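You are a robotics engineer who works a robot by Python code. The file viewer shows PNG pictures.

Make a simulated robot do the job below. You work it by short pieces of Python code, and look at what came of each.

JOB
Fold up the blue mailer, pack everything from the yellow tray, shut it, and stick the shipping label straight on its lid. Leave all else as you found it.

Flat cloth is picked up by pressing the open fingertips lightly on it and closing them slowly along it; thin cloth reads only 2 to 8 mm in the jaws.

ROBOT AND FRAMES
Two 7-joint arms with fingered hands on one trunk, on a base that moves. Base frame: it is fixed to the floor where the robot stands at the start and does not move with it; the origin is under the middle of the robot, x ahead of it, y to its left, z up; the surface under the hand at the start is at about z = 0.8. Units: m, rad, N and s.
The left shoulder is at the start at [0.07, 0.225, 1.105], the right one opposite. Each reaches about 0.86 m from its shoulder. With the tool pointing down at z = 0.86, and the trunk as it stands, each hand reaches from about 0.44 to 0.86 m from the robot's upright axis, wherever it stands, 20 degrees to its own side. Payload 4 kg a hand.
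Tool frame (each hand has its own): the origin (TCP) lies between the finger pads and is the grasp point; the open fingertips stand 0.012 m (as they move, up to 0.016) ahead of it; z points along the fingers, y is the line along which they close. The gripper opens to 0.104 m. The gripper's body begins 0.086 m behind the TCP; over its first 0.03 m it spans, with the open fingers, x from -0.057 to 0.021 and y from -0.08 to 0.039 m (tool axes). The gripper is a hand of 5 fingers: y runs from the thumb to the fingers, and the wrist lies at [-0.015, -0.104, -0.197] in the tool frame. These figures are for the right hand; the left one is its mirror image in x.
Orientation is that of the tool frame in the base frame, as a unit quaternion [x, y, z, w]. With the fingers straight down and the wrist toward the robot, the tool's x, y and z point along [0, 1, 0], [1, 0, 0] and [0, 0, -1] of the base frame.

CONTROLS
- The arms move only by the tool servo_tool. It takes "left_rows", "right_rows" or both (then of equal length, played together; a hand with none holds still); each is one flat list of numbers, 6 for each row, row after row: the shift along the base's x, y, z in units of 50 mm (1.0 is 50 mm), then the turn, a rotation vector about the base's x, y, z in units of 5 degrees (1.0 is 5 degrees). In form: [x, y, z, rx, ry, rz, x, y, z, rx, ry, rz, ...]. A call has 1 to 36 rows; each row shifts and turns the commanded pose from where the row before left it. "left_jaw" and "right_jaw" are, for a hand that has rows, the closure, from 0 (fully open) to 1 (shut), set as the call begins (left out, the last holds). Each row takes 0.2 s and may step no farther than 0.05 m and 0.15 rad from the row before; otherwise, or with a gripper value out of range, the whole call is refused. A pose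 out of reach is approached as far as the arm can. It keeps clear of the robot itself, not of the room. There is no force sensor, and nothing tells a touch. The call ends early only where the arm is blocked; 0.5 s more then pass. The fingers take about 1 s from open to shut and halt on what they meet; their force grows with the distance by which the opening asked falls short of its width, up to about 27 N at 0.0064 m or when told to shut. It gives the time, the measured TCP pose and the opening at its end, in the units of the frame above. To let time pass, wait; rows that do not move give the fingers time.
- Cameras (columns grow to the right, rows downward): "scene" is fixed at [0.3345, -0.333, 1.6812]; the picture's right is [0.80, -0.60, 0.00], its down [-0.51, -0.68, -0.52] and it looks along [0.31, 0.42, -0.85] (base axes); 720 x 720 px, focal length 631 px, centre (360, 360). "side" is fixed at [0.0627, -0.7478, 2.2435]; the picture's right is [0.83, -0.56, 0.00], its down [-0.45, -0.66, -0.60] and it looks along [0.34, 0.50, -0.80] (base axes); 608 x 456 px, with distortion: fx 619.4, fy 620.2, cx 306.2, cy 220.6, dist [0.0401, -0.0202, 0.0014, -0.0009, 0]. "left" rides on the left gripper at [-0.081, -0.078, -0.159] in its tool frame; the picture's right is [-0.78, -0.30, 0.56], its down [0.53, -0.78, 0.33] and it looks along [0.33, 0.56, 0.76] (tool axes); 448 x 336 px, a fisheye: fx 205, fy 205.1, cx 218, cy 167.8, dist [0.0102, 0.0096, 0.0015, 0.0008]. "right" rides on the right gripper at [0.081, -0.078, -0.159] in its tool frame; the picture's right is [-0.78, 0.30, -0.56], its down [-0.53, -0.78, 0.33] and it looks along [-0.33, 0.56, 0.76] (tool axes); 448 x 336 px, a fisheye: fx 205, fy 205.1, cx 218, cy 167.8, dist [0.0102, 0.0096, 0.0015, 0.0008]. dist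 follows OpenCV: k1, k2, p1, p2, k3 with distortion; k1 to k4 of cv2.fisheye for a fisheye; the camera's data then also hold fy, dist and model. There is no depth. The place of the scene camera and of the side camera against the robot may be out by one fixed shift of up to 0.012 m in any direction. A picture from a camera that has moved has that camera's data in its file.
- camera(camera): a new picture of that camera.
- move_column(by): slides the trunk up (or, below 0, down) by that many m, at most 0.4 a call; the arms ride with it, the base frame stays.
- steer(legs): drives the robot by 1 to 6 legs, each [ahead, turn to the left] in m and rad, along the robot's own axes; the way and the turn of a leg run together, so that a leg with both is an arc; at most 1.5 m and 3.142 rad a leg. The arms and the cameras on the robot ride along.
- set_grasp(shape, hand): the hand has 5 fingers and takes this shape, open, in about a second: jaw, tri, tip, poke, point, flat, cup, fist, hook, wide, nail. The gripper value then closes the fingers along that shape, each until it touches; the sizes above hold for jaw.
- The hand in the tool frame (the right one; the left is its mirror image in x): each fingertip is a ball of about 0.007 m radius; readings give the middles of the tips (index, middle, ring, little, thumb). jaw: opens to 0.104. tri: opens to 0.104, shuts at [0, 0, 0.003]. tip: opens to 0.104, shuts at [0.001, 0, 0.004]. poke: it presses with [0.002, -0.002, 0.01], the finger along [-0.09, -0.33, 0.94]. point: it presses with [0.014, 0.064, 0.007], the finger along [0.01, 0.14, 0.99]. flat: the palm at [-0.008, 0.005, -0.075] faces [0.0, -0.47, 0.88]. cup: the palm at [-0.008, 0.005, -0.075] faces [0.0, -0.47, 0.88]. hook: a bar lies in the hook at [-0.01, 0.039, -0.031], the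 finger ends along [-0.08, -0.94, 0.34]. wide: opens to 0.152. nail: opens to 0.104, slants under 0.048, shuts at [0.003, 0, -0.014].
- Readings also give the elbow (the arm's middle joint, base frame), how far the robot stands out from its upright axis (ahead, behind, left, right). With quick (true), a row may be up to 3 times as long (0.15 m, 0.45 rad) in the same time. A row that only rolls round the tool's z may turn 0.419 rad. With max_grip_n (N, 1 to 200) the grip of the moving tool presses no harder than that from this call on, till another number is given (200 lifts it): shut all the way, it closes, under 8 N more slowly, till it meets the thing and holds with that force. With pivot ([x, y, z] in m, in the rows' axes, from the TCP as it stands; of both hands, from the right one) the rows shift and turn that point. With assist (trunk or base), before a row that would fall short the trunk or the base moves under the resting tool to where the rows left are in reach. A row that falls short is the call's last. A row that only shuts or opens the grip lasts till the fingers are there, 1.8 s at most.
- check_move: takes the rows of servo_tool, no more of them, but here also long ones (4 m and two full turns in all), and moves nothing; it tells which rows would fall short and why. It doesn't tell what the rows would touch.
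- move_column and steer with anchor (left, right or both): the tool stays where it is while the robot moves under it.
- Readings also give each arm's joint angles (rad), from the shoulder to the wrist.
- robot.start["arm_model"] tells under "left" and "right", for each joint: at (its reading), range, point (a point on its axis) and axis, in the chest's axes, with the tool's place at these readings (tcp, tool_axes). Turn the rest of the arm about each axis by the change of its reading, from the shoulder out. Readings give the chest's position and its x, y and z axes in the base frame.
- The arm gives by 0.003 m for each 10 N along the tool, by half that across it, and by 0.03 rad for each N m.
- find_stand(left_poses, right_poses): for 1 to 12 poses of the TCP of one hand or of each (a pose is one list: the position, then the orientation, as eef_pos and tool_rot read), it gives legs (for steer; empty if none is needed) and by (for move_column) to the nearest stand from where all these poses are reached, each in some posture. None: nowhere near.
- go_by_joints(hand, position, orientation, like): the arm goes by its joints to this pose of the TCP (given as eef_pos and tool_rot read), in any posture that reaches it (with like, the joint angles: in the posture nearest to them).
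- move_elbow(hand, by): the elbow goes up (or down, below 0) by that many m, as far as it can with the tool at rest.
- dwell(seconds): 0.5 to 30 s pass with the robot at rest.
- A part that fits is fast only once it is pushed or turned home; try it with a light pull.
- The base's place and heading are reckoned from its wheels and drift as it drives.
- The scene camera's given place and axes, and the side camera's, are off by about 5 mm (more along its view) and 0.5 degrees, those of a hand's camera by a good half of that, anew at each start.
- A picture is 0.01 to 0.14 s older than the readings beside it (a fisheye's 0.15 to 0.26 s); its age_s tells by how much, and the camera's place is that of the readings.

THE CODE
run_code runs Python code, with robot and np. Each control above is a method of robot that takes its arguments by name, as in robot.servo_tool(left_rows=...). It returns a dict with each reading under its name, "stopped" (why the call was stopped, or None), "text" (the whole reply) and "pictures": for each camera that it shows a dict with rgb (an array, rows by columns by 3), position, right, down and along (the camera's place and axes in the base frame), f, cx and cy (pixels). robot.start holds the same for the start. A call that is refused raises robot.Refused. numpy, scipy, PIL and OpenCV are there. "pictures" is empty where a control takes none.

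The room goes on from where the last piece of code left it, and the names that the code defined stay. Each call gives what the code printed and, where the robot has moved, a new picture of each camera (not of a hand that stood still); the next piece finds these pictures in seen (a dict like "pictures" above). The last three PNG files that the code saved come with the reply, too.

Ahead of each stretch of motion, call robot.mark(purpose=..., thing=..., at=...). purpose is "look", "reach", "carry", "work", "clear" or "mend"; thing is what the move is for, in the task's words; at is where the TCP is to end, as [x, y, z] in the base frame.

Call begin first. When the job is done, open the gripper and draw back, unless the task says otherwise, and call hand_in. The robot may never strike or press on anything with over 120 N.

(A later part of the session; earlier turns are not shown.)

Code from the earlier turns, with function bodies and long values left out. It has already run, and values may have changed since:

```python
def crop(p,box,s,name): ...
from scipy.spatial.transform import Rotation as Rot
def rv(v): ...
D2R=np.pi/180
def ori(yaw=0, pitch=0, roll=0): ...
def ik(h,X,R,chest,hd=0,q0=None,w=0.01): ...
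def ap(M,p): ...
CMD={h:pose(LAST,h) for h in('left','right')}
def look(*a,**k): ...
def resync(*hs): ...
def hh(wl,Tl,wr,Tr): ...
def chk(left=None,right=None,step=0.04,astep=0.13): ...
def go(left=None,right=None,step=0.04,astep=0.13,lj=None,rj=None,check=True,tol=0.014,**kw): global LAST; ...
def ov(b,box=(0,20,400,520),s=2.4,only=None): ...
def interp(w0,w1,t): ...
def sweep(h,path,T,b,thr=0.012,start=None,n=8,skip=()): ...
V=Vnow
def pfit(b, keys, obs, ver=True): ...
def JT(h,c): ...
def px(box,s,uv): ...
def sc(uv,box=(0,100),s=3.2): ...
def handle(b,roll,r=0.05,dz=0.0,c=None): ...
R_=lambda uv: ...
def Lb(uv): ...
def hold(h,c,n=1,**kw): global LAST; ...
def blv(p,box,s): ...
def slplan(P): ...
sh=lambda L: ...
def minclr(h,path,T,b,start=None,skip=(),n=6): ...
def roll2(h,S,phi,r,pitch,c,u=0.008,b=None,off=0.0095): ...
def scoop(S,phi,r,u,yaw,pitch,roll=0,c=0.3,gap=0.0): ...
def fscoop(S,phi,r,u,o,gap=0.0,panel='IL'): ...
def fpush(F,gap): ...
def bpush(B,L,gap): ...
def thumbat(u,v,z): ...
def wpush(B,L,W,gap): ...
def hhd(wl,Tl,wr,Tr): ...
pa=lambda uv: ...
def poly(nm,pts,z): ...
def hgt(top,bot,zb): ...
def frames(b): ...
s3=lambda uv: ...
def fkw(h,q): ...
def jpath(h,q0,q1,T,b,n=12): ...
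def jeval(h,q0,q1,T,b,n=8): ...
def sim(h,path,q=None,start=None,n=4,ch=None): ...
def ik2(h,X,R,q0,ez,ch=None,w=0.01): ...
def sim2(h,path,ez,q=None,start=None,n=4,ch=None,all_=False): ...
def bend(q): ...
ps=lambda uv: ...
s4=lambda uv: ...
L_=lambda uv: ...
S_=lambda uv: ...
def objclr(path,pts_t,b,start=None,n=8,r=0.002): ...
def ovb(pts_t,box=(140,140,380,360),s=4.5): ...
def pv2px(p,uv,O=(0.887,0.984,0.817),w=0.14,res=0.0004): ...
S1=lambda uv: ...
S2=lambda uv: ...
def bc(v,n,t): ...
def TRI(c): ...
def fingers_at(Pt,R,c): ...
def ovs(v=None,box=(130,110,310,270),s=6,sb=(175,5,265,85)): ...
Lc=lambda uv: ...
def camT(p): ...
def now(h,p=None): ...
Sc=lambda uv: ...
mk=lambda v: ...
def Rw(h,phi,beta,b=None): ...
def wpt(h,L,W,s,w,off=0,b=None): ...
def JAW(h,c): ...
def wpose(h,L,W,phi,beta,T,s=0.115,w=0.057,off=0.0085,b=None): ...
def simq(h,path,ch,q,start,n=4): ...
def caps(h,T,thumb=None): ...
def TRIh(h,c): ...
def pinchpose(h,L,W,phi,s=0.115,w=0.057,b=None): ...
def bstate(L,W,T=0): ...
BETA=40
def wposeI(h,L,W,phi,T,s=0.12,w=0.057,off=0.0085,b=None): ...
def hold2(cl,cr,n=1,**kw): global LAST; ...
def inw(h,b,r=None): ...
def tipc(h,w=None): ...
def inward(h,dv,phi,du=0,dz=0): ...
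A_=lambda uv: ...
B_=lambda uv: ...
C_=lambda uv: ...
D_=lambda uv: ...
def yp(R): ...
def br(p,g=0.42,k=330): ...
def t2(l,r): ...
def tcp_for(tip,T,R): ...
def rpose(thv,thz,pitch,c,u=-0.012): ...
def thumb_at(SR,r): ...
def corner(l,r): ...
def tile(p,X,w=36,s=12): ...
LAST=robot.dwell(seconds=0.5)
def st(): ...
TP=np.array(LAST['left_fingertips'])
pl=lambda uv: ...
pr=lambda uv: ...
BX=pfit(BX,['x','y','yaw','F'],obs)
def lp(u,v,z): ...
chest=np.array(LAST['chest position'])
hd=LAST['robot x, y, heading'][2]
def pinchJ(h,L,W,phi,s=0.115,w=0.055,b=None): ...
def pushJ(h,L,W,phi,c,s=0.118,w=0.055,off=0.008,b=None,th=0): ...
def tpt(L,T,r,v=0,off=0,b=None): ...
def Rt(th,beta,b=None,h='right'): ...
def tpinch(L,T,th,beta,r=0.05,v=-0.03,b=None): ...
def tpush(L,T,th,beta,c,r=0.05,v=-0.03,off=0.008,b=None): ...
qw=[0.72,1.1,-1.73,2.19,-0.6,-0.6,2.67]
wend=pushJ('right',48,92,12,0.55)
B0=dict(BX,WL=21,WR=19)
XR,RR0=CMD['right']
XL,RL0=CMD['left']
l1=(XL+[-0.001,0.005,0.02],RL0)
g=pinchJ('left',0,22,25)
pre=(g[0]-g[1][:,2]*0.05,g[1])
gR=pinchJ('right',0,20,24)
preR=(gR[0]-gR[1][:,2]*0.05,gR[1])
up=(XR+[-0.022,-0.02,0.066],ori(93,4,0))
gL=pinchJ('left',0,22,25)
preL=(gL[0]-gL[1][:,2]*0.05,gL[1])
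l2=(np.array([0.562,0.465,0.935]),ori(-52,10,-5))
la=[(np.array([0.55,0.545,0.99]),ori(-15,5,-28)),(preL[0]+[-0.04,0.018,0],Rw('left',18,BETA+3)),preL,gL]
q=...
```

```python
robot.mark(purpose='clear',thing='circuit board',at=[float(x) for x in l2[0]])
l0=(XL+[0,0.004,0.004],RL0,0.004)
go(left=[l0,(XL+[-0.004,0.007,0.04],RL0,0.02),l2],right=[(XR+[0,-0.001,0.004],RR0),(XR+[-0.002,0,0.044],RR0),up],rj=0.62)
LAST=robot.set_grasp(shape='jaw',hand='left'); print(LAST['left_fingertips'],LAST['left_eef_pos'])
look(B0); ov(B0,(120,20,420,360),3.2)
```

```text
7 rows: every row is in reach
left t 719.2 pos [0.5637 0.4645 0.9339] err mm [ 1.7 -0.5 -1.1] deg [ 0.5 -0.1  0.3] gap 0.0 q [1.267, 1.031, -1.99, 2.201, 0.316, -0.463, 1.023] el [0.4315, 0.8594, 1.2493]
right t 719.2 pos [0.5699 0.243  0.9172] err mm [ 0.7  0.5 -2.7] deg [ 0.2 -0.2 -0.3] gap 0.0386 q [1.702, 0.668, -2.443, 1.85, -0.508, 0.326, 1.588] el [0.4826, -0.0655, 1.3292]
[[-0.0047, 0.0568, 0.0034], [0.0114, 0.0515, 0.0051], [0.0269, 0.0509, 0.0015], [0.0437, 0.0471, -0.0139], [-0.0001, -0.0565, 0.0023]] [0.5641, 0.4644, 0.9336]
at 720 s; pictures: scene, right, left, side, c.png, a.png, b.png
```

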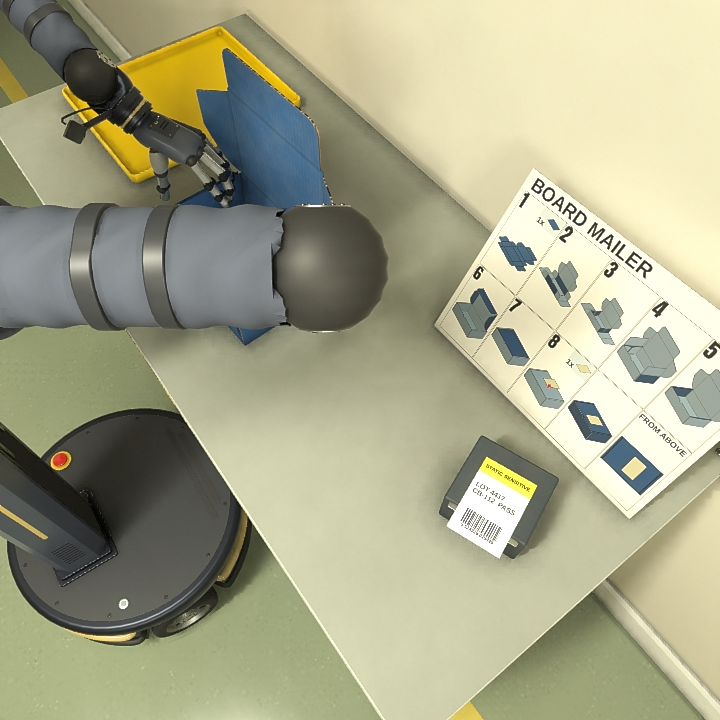

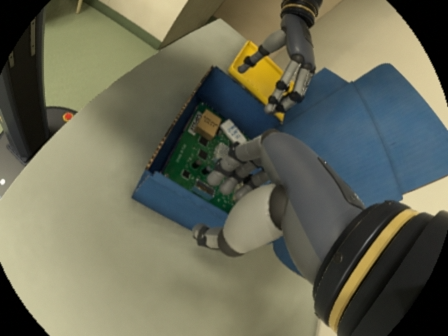

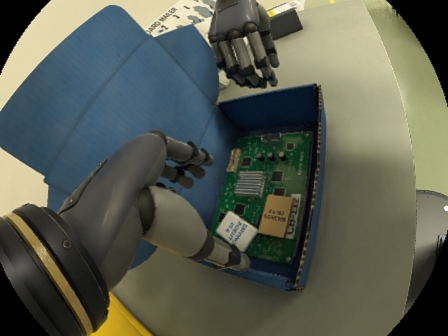

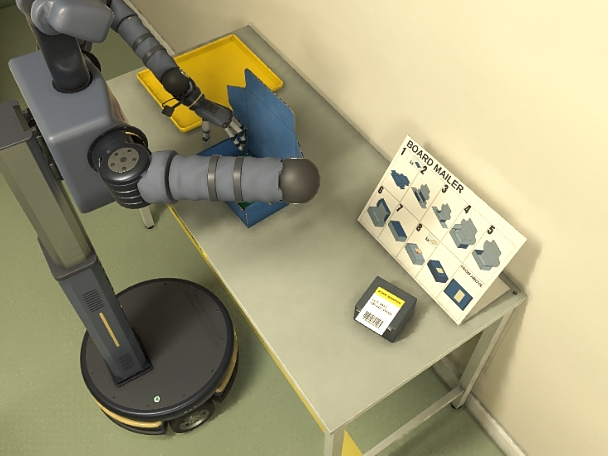

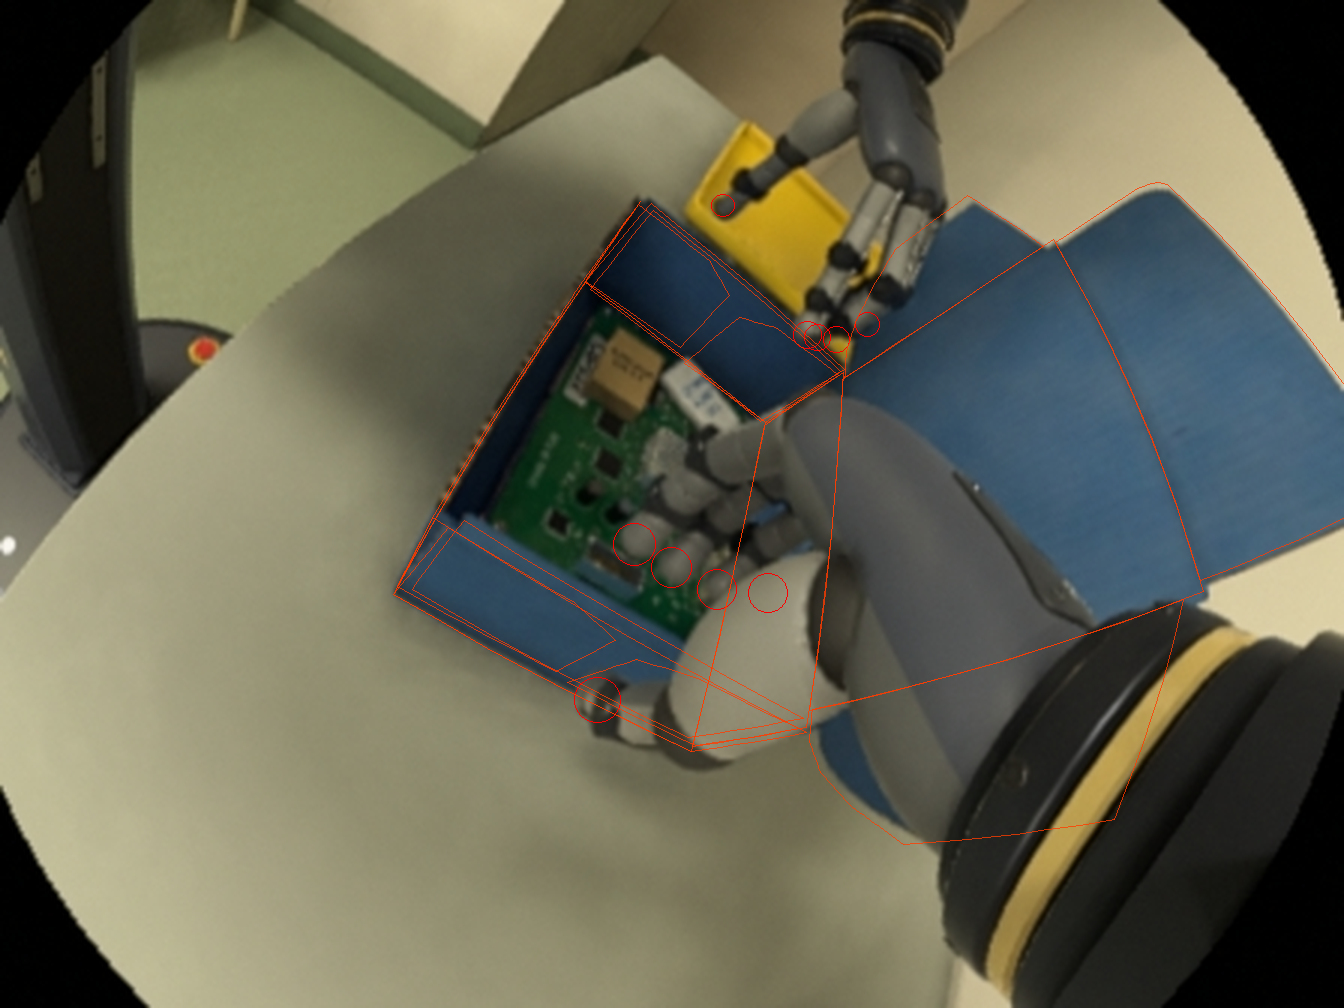

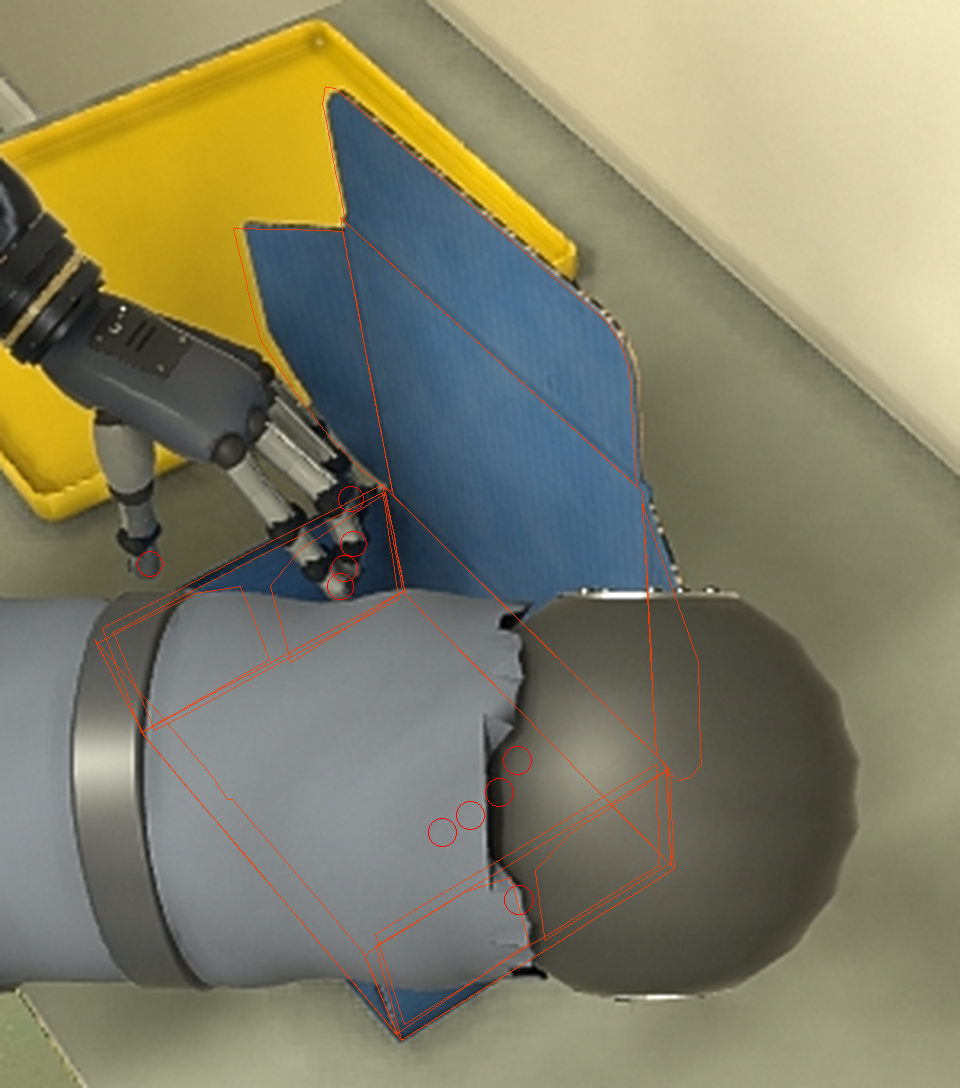

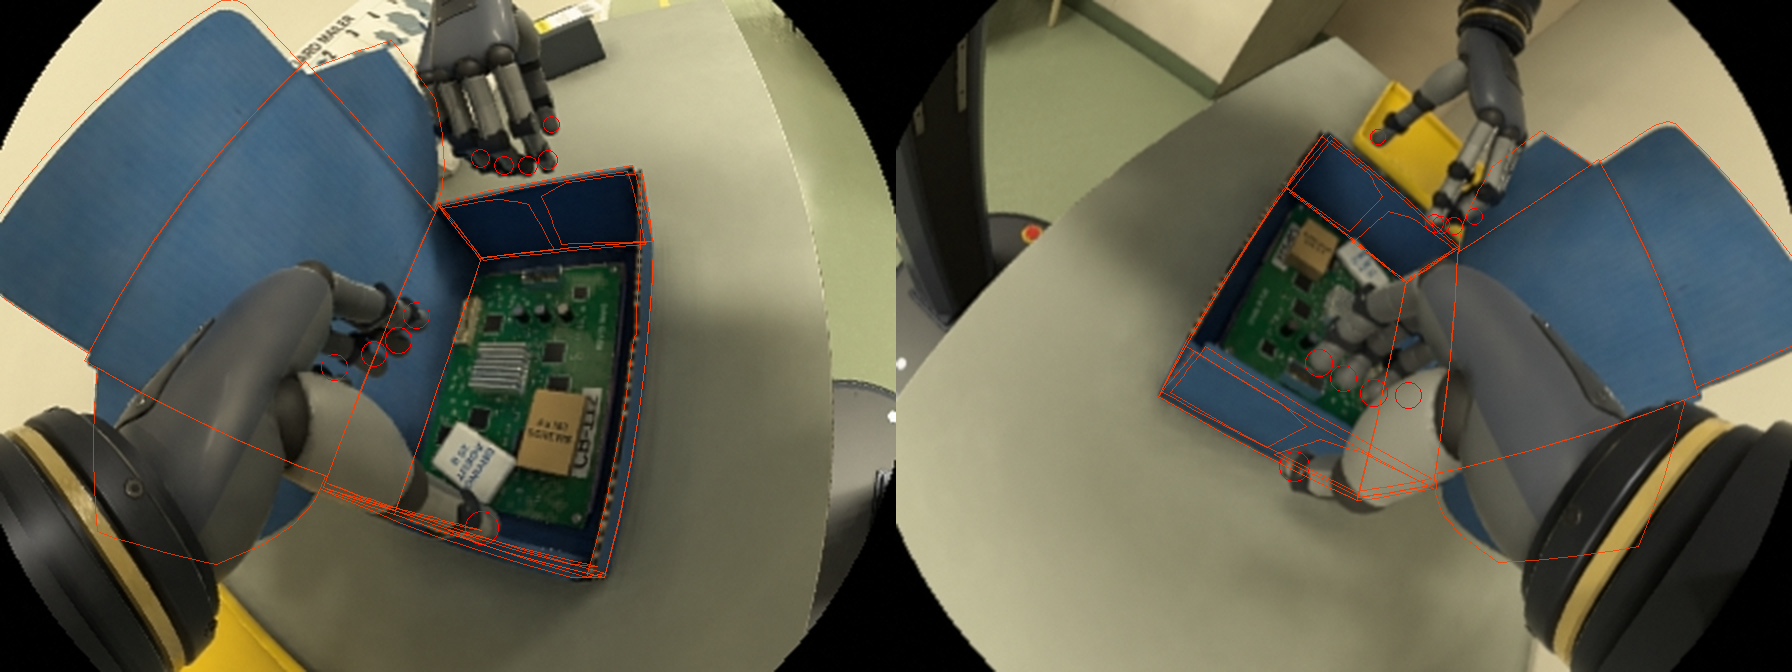

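```python
t=(preR[0]+[-0.062,-0.015,-0.008],preR[1]); q1=ik('right',t[0],t[1],chest,hd,[1.16,1.23,-1.7,2.19,0.08,-0.56,2.42])[0]
ev=jeval('right',LAST['right_joint angles'],q1,JAW('right',0.62),B0,16); print(ev,np.round(q1,2))
assert ev[0]>=12
robot.mark(purpose='reach',thing="the two wings of the mailer's lid",at=[float(x) for x in gR[0]])
LAST=robot.go_by_joints(hand='right',position=[float(x) for x in t[0]],orientation=[float(x) for x in Rot.from_matrix(t[1]).as_quat()],like=[float(x) for x in q1])
print(LAST['stopped'],LAST['right_eef_pos'],LAST['right_joint angles'],LAST['chest position']); resync('right')
go(left=la[:3],right=[interp(CMD['right'],preR,0.4),interp(CMD['right'],preR,0.8),preR],lj=0.6,rj=0.6,astep=0.145)
look(B0); ov(B0,(120,20,420,360),3.2)
```

```text
(17, np.float64(0.202), np.float64(1.026), np.float64(0.596)) [ 1.05  1.39 -1.71  2.34 -0.15 -0.56  2.54]
None [0.5947, 0.1654, 1.025] [0.993, 1.384, -1.649, 2.339, -0.119, -0.559, 2.51] [0.1653, 0.3721, 1.3079]
13 rows: every row is in reach
left t 726.0 pos [0.6329 0.6027 1.0337] err mm [-1.3 -0.5 -0.1] deg [ 0.3  0.2 -0.1] gap 0.0404 q [1.058, 1.501, -1.696, 2.323, -0.136, -0.604, 2.635] el [0.2961, 0.9159, 1.2836]
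right t 726.0 pos [0.6586 0.1812 1.032 ] err mm [ 1.2  0.7 -1.8] deg [-0.1  0.1 -0.2] gap 0.0406 q [1.101, 1.225, -1.625, 2.187, 0.112, -0.56, 2.37] el [0.3251, -0.1663, 1.2475]
at 726 s; pictures: scene, right, left, side, c.png, a.png, b.png
```

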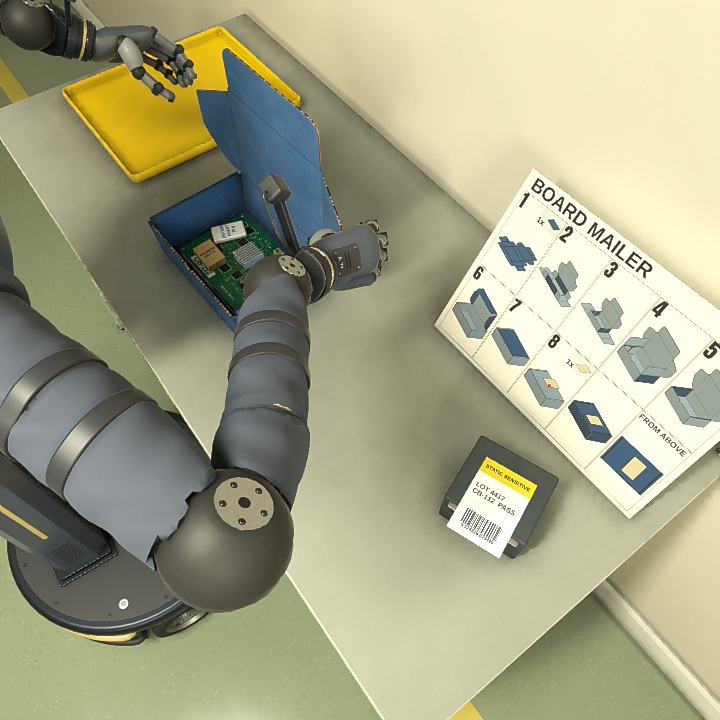

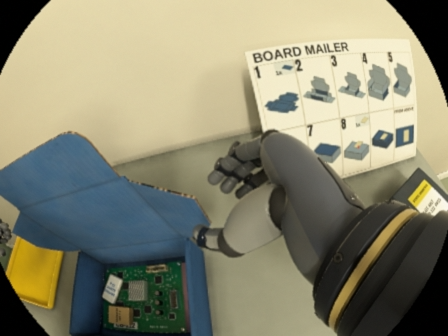

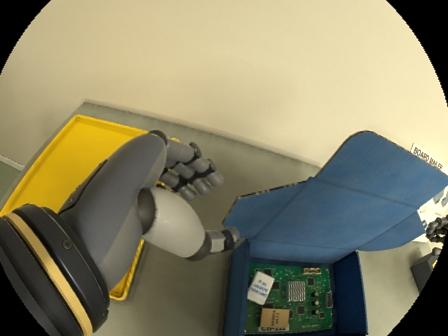

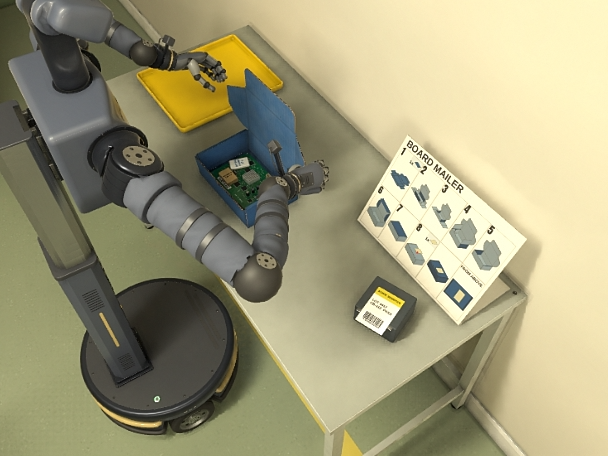

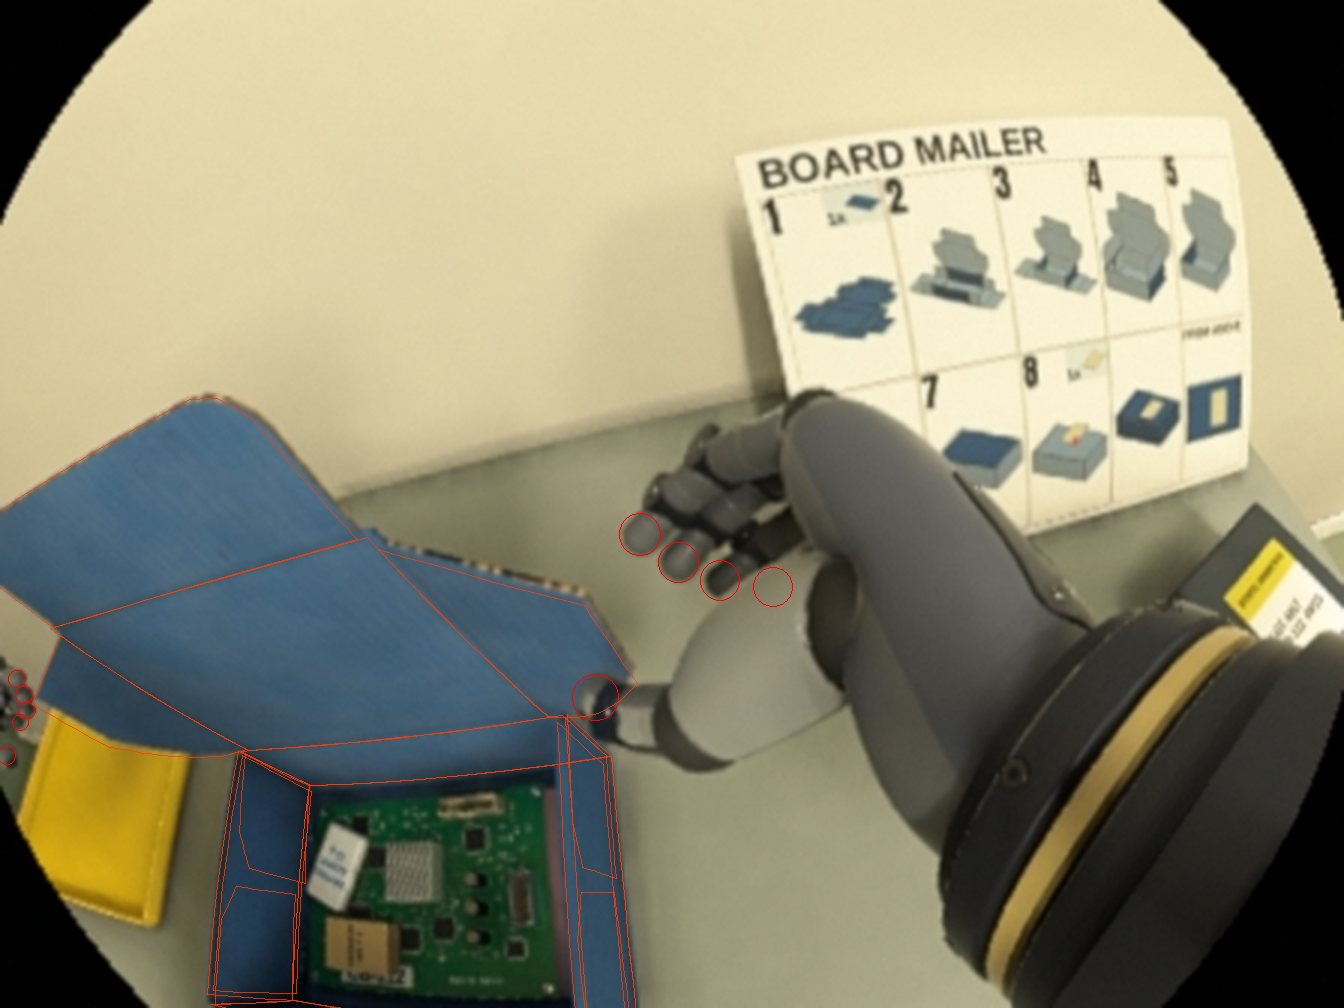

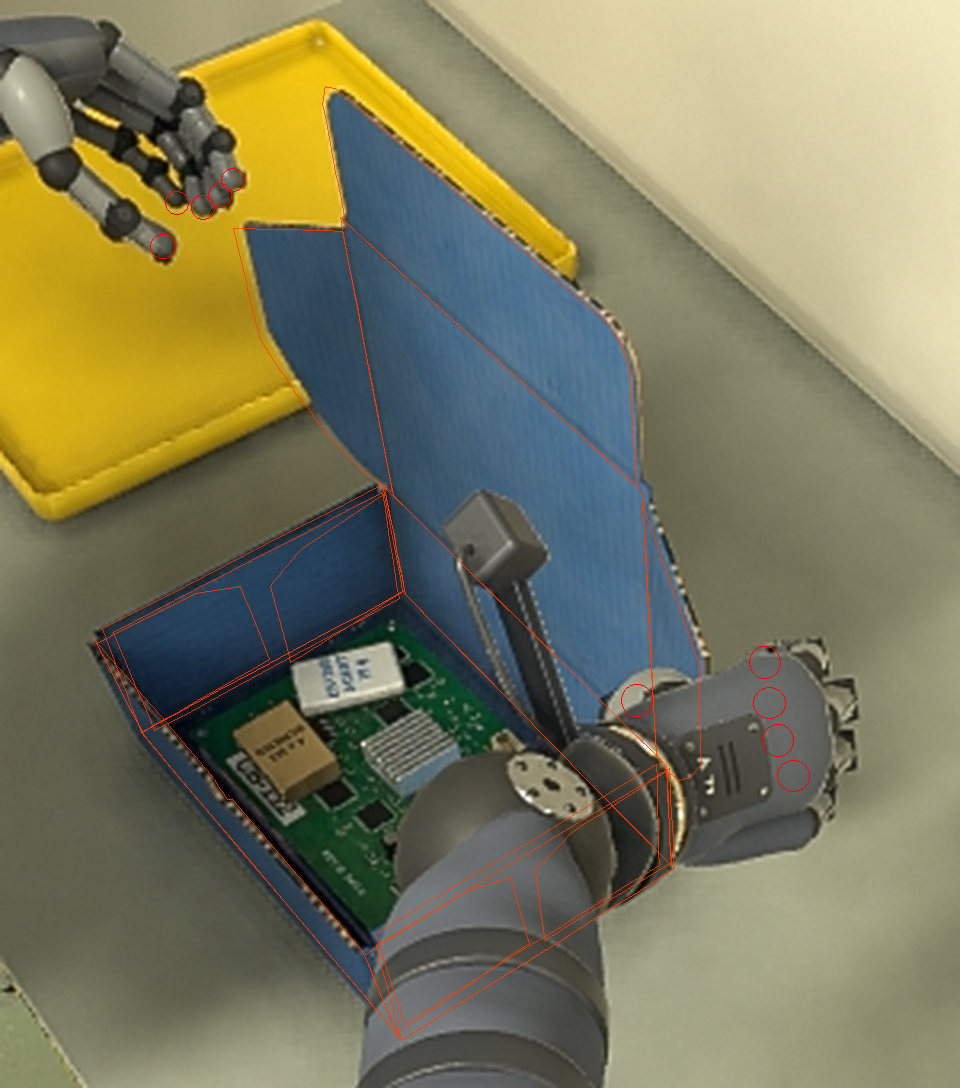

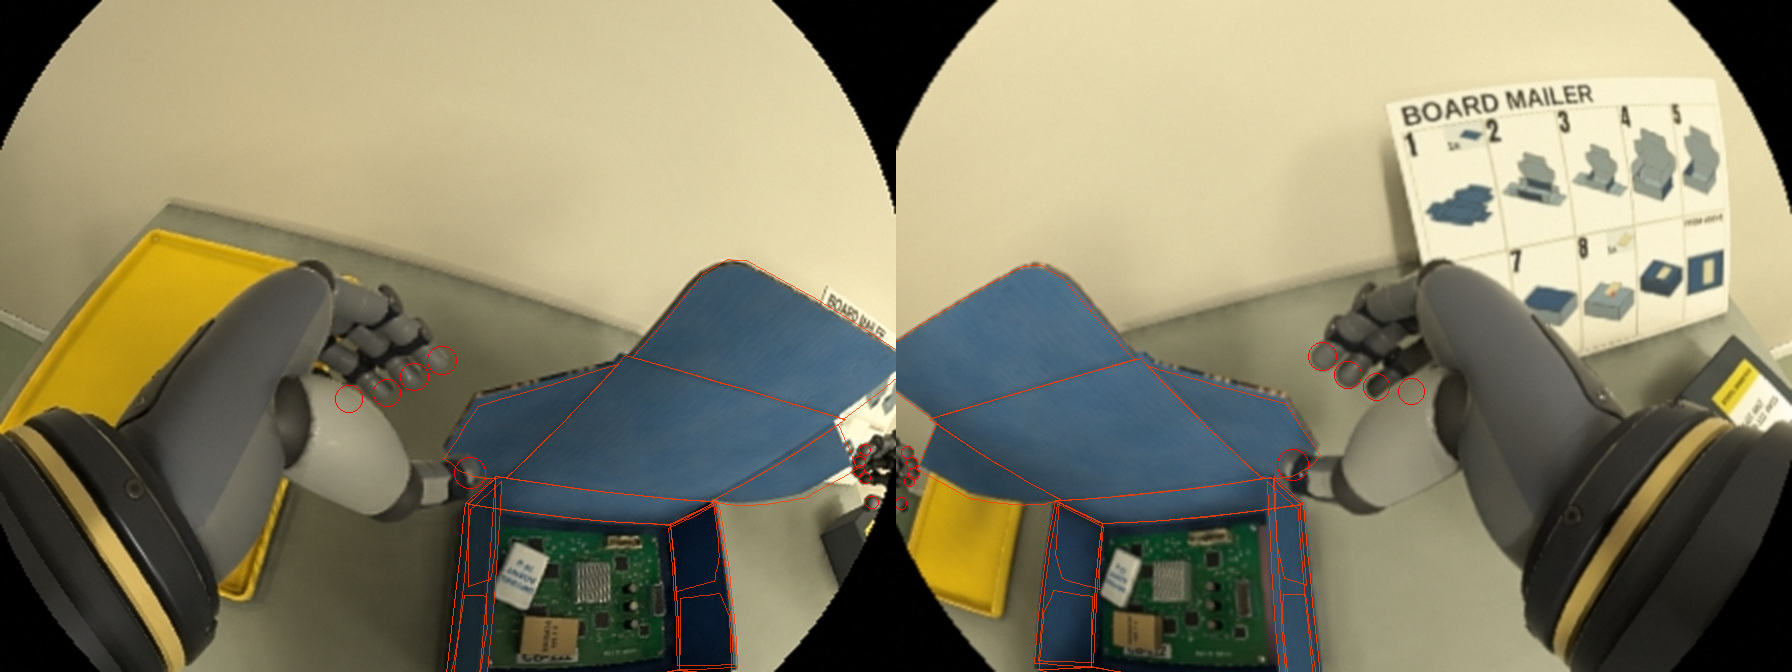

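```python
look(B0)
crop(V['left'],(200,110,448,336),5,'a.png'); crop(V['right'],(0,110,248,336),5,'b.png'); crop(V['scene'],(130,30,400,350),3.8,'c.png')
```

```text
at 726 s; pictures: a.png, b.png, c.png
```

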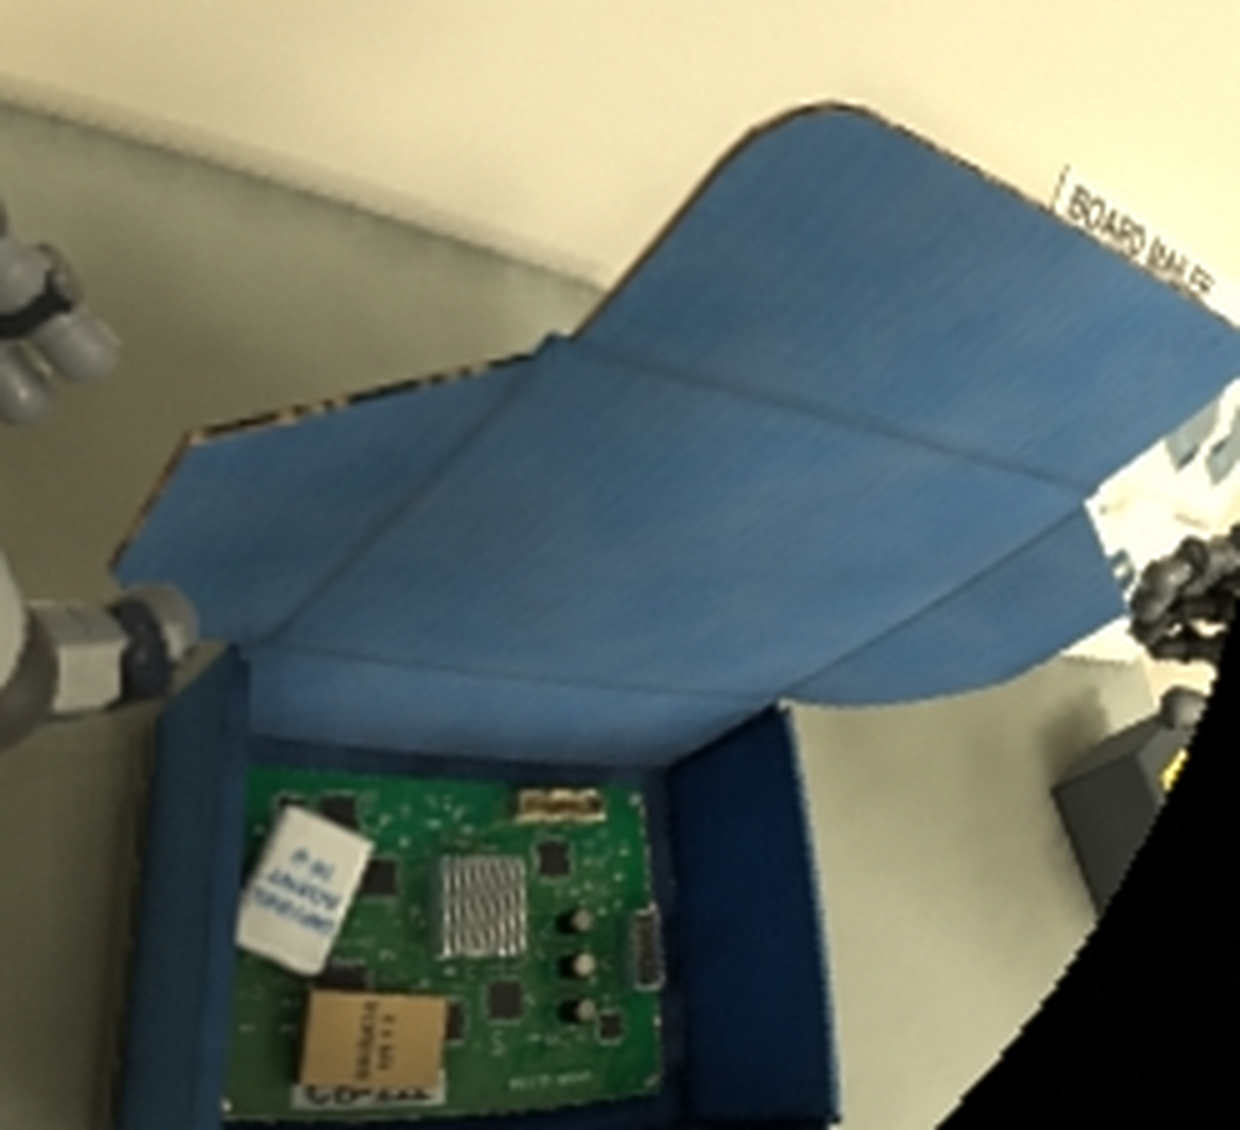

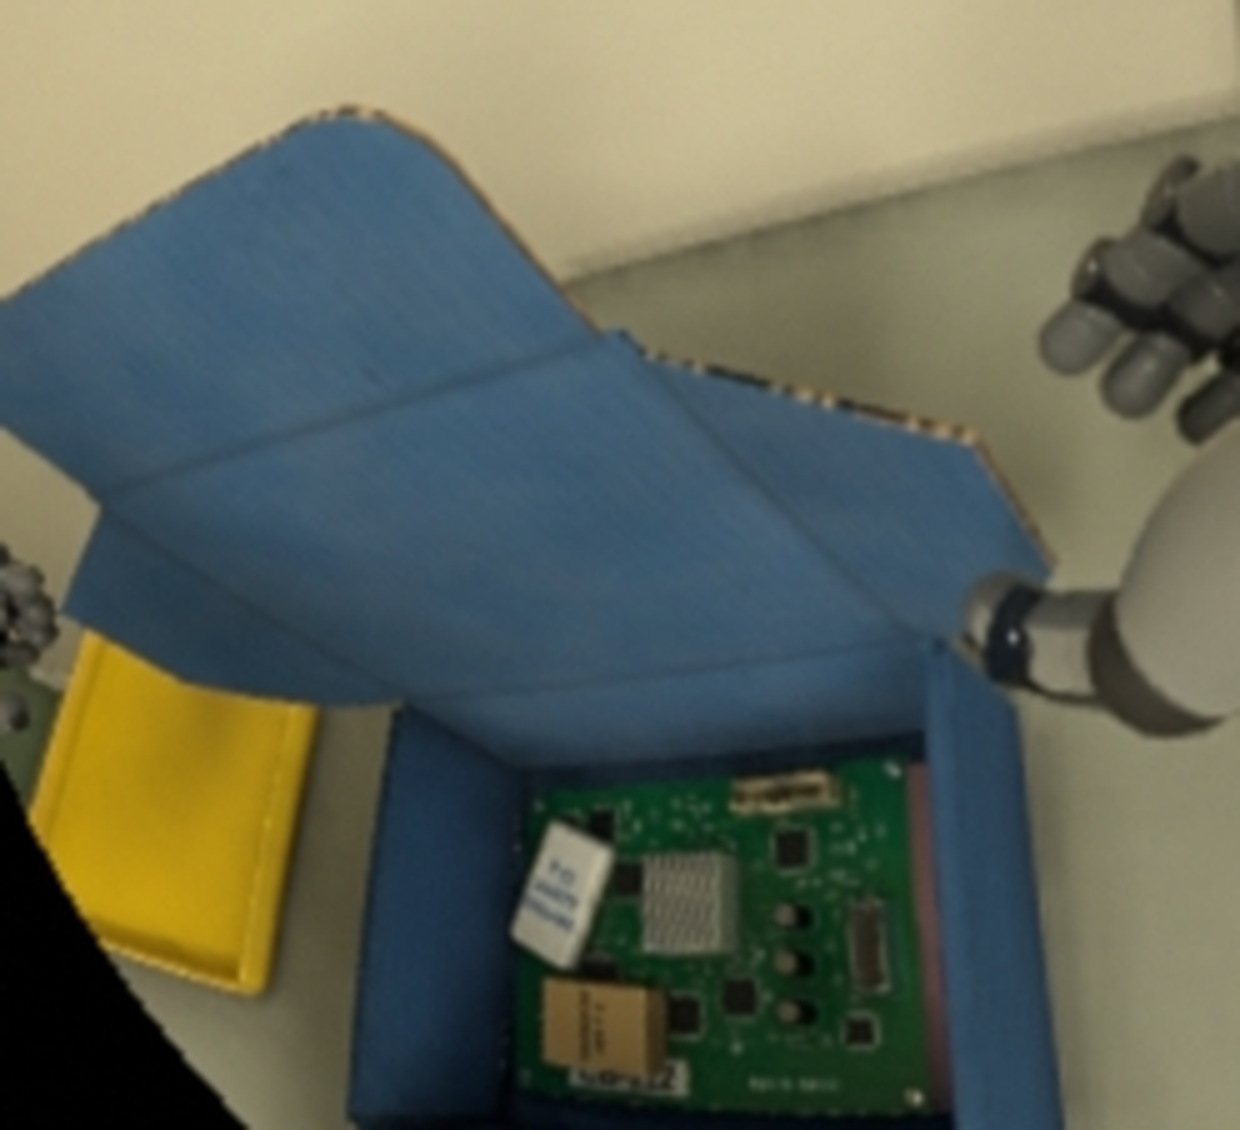

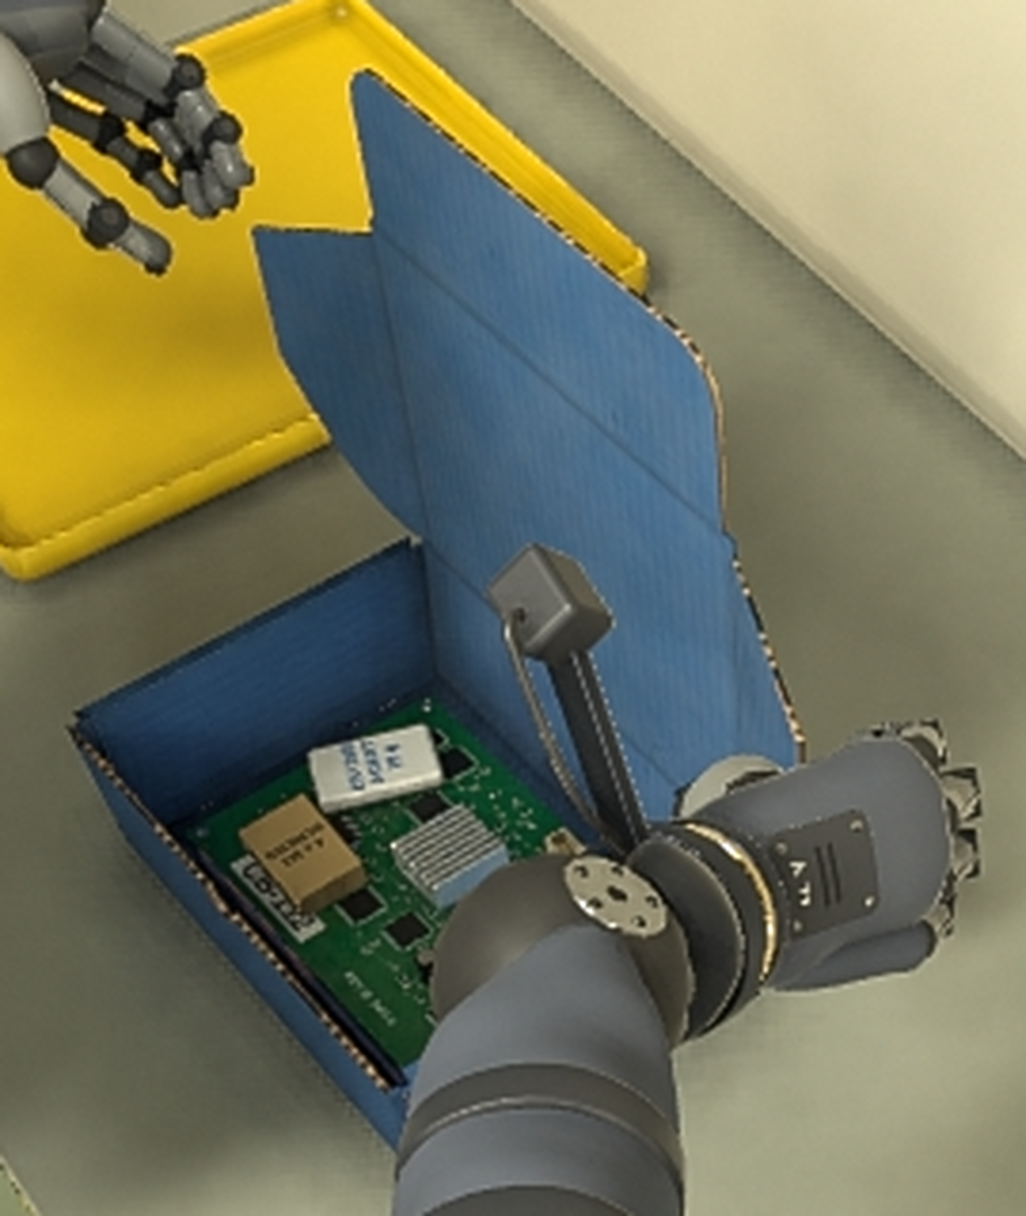

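```python
A_=lambda uv:px((200,110,448,336),5,uv); B_=lambda uv:px((0,110,248,336),5,uv); C_=lambda uv:px((130,30,400,350),3.8,uv)
obs=[('left','L',(0.1764,0.123),A_((553,334))),('left','WL',(0.143,0.075),A_((192,437))),('left','WL',(0.075,0.075),A_((113,567))),('left','L',(0.1764,-0.123),A_((1094,498))),('left','WR',(0.143,-0.075),A_((1126,614))),('left','B',(0.0833,-0.1315),A_((783,703))),
('right','L',(0.1764,-0.123),B_((620,329))),('right','WR',(0.143,-0.075),B_((972,438))),('right','WR',(0.075,-0.075),B_((1052,562))),('right','L',(0.1764,0.123),B_((94,498))),('right','WL',(0.143,0.075),B_((62,610))),('right','B',(0.0833,0.1315),B_((400,703))),
('scene','WL',(0.143,0.075),C_((253,228))),('scene','WL',(0.075,0.075),C_((279,350))),('scene','L',(0.1764,-0.123),C_((734,541))),('scene','L',(0.1764,0.123),C_((371,222))),('scene','WR',(0.143,-0.075),C_((800,745))),('scene','F',(-0.082,0.1315),C_((70,728))),('scene','F',(-0.082,-0.1315),C_((385,1088))),('scene','B',(0.0833,0.1315),C_((413,538)))]
B1=pfit(dict(B0),['x','y','yaw','L','WL','WR','B','F'],obs)
B1=pfit(dict(B0),['x','y','yaw','L','WL','WR'],obs)
```

```text
{'x': 0.5773, 'y': 0.3893, 'yaw': 3.2461, 'L': 10.8357, 'WL': 16.6008, 'WR': 17.9283, 'B': 78.2178, 'F': 93.9164} [ 0.1 -0.4 -2.  -0.5 -2.1  1.   1.8 -1.8  1.6 -1.   0.3 -0.7 -0.7  1.   0.1 -0.2  1.6  2.2 -0.8 -0.9 -0.2 -0.2  0.7 -0.4 -0.4 -0.4  0.5  2.3 -0.2  0.2  0.2
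 -0.5  1.1 -0.5 -0.6 -0.7  1.2  1.7  1.9  0.8]
{'x': 0.5913, 'y': 0.3899, 'yaw': 3.1101, 'L': -1.1462, 'WL': 16.4028, 'WR': 17.2368} [ 1.4 -0.8 -1.2 -1.  -1.6  1.3  2.9 -1.7  2.6 -1.   1.2  0.3 -1.4  0.8  0.1 -0.6  1.7  2.5 -1.6 -1.1 -1.  -0.5  0.1  0.2 -0.8 -1.2 -0.1  1.7 -0.7 -0.2 -0.2
 -1.2  0.9 -0.9  0.7 -1.3  2.2  1.1  0.8  0.7]
at 726 s; pictures: none, as the robot has not moved
```

```python
BX=bb=dict(B1); Mi=np.linalg.inv(frames(BX)['floor']); Ub,Vb=frames(BX)['floor'][:3,0],frames(BX)['floor'][:3,1]
gL=pinchJ('left',-1.0,16.5,17); gR=pinchJ('right',-1.0,17.3,17.5)
gL=(gL[0]-0.001*Ub,gL[1]); gR=(gR[0]-0.002*Ub+[0,0,0.002],gR[1])
sweep('left',[gL],JAW('left',0.6),BX,0.02); sweep('right',[gR],JAW('right',0.6),BX,0.02)
go(left=[gL+(0.018,)],right=[gR],lj=0.7,rj=0.7)
print(inw('left',BX)); print(inw('right',BX))
robot.mark(purpose='work',thing="fold the lid's two wings inward",at=[float(x) for x in pushJ('left',5,96,15,0.55)[0]])
hold2(1.0,1.0,1,max_grip_n=18)
print(inw('left',BX)); print(inw('right',BX))
look(BX); ov(BX,(120,20,420,360),3.2)
```

```text
l 0 [0.657 0.572 1.002] WL:f0 12o@0.2
r 0 [0.674 0.216 1.004] WR:f0 13o@0.4
3 rows: every row is in reach
left t 727.3 pos [0.6576 0.575  1.0002] err mm [ 0.7  3.  -1.7] deg [ 0.1  0.5 -0.1] gap 0.0311 q [1.073, 1.351, -1.742, 2.159, -0.194, -0.478, 2.642] el [0.3401, 0.9057, 1.2641]
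right t 727.3 pos [0.675  0.2145 1.0029] err mm [ 0.6 -1.6 -1. ] deg [-0.   0.1  0.3] gap 0.0325 q [1.082, 1.091, -1.646, 2.04, 0.106, -0.447, 2.311] el [0.3609, -0.145, 1.2316]
[[ 0.1182  0.0536 -0.0232]
 [ 0.1052  0.0652 -0.0234]
 [ 0.1125  0.0572  0.0224]]
[[ 0.1207 -0.0532 -0.022 ]
 [ 0.1077 -0.0636 -0.022 ]
 [ 0.1158 -0.0575  0.025 ]]
t 730.3 None [(0.0001, [[-0.0038, 0.0034, 0.0048], [0.0098, 0.0041, 0.0042], [0.0005, -0.0087, 0.0028]]), (0.0, [[0.0092, 0.0063, 0.0049], [-0.0112, 0.0068, 0.0026], [0.0008, -0.006, 0.0029]])]
[[ 0.1151  0.054  -0.0036]
 [ 0.1051  0.0632 -0.0044]
 [ 0.1128  0.0582  0.0085]]
[[ 0.1227 -0.0497 -0.0049]
 [ 0.1084 -0.0645 -0.0057]
 [ 0.1172 -0.0566  0.0073]]
at 730 s; pictures: scene, right, left, side, c.png, a.png, b.png
```

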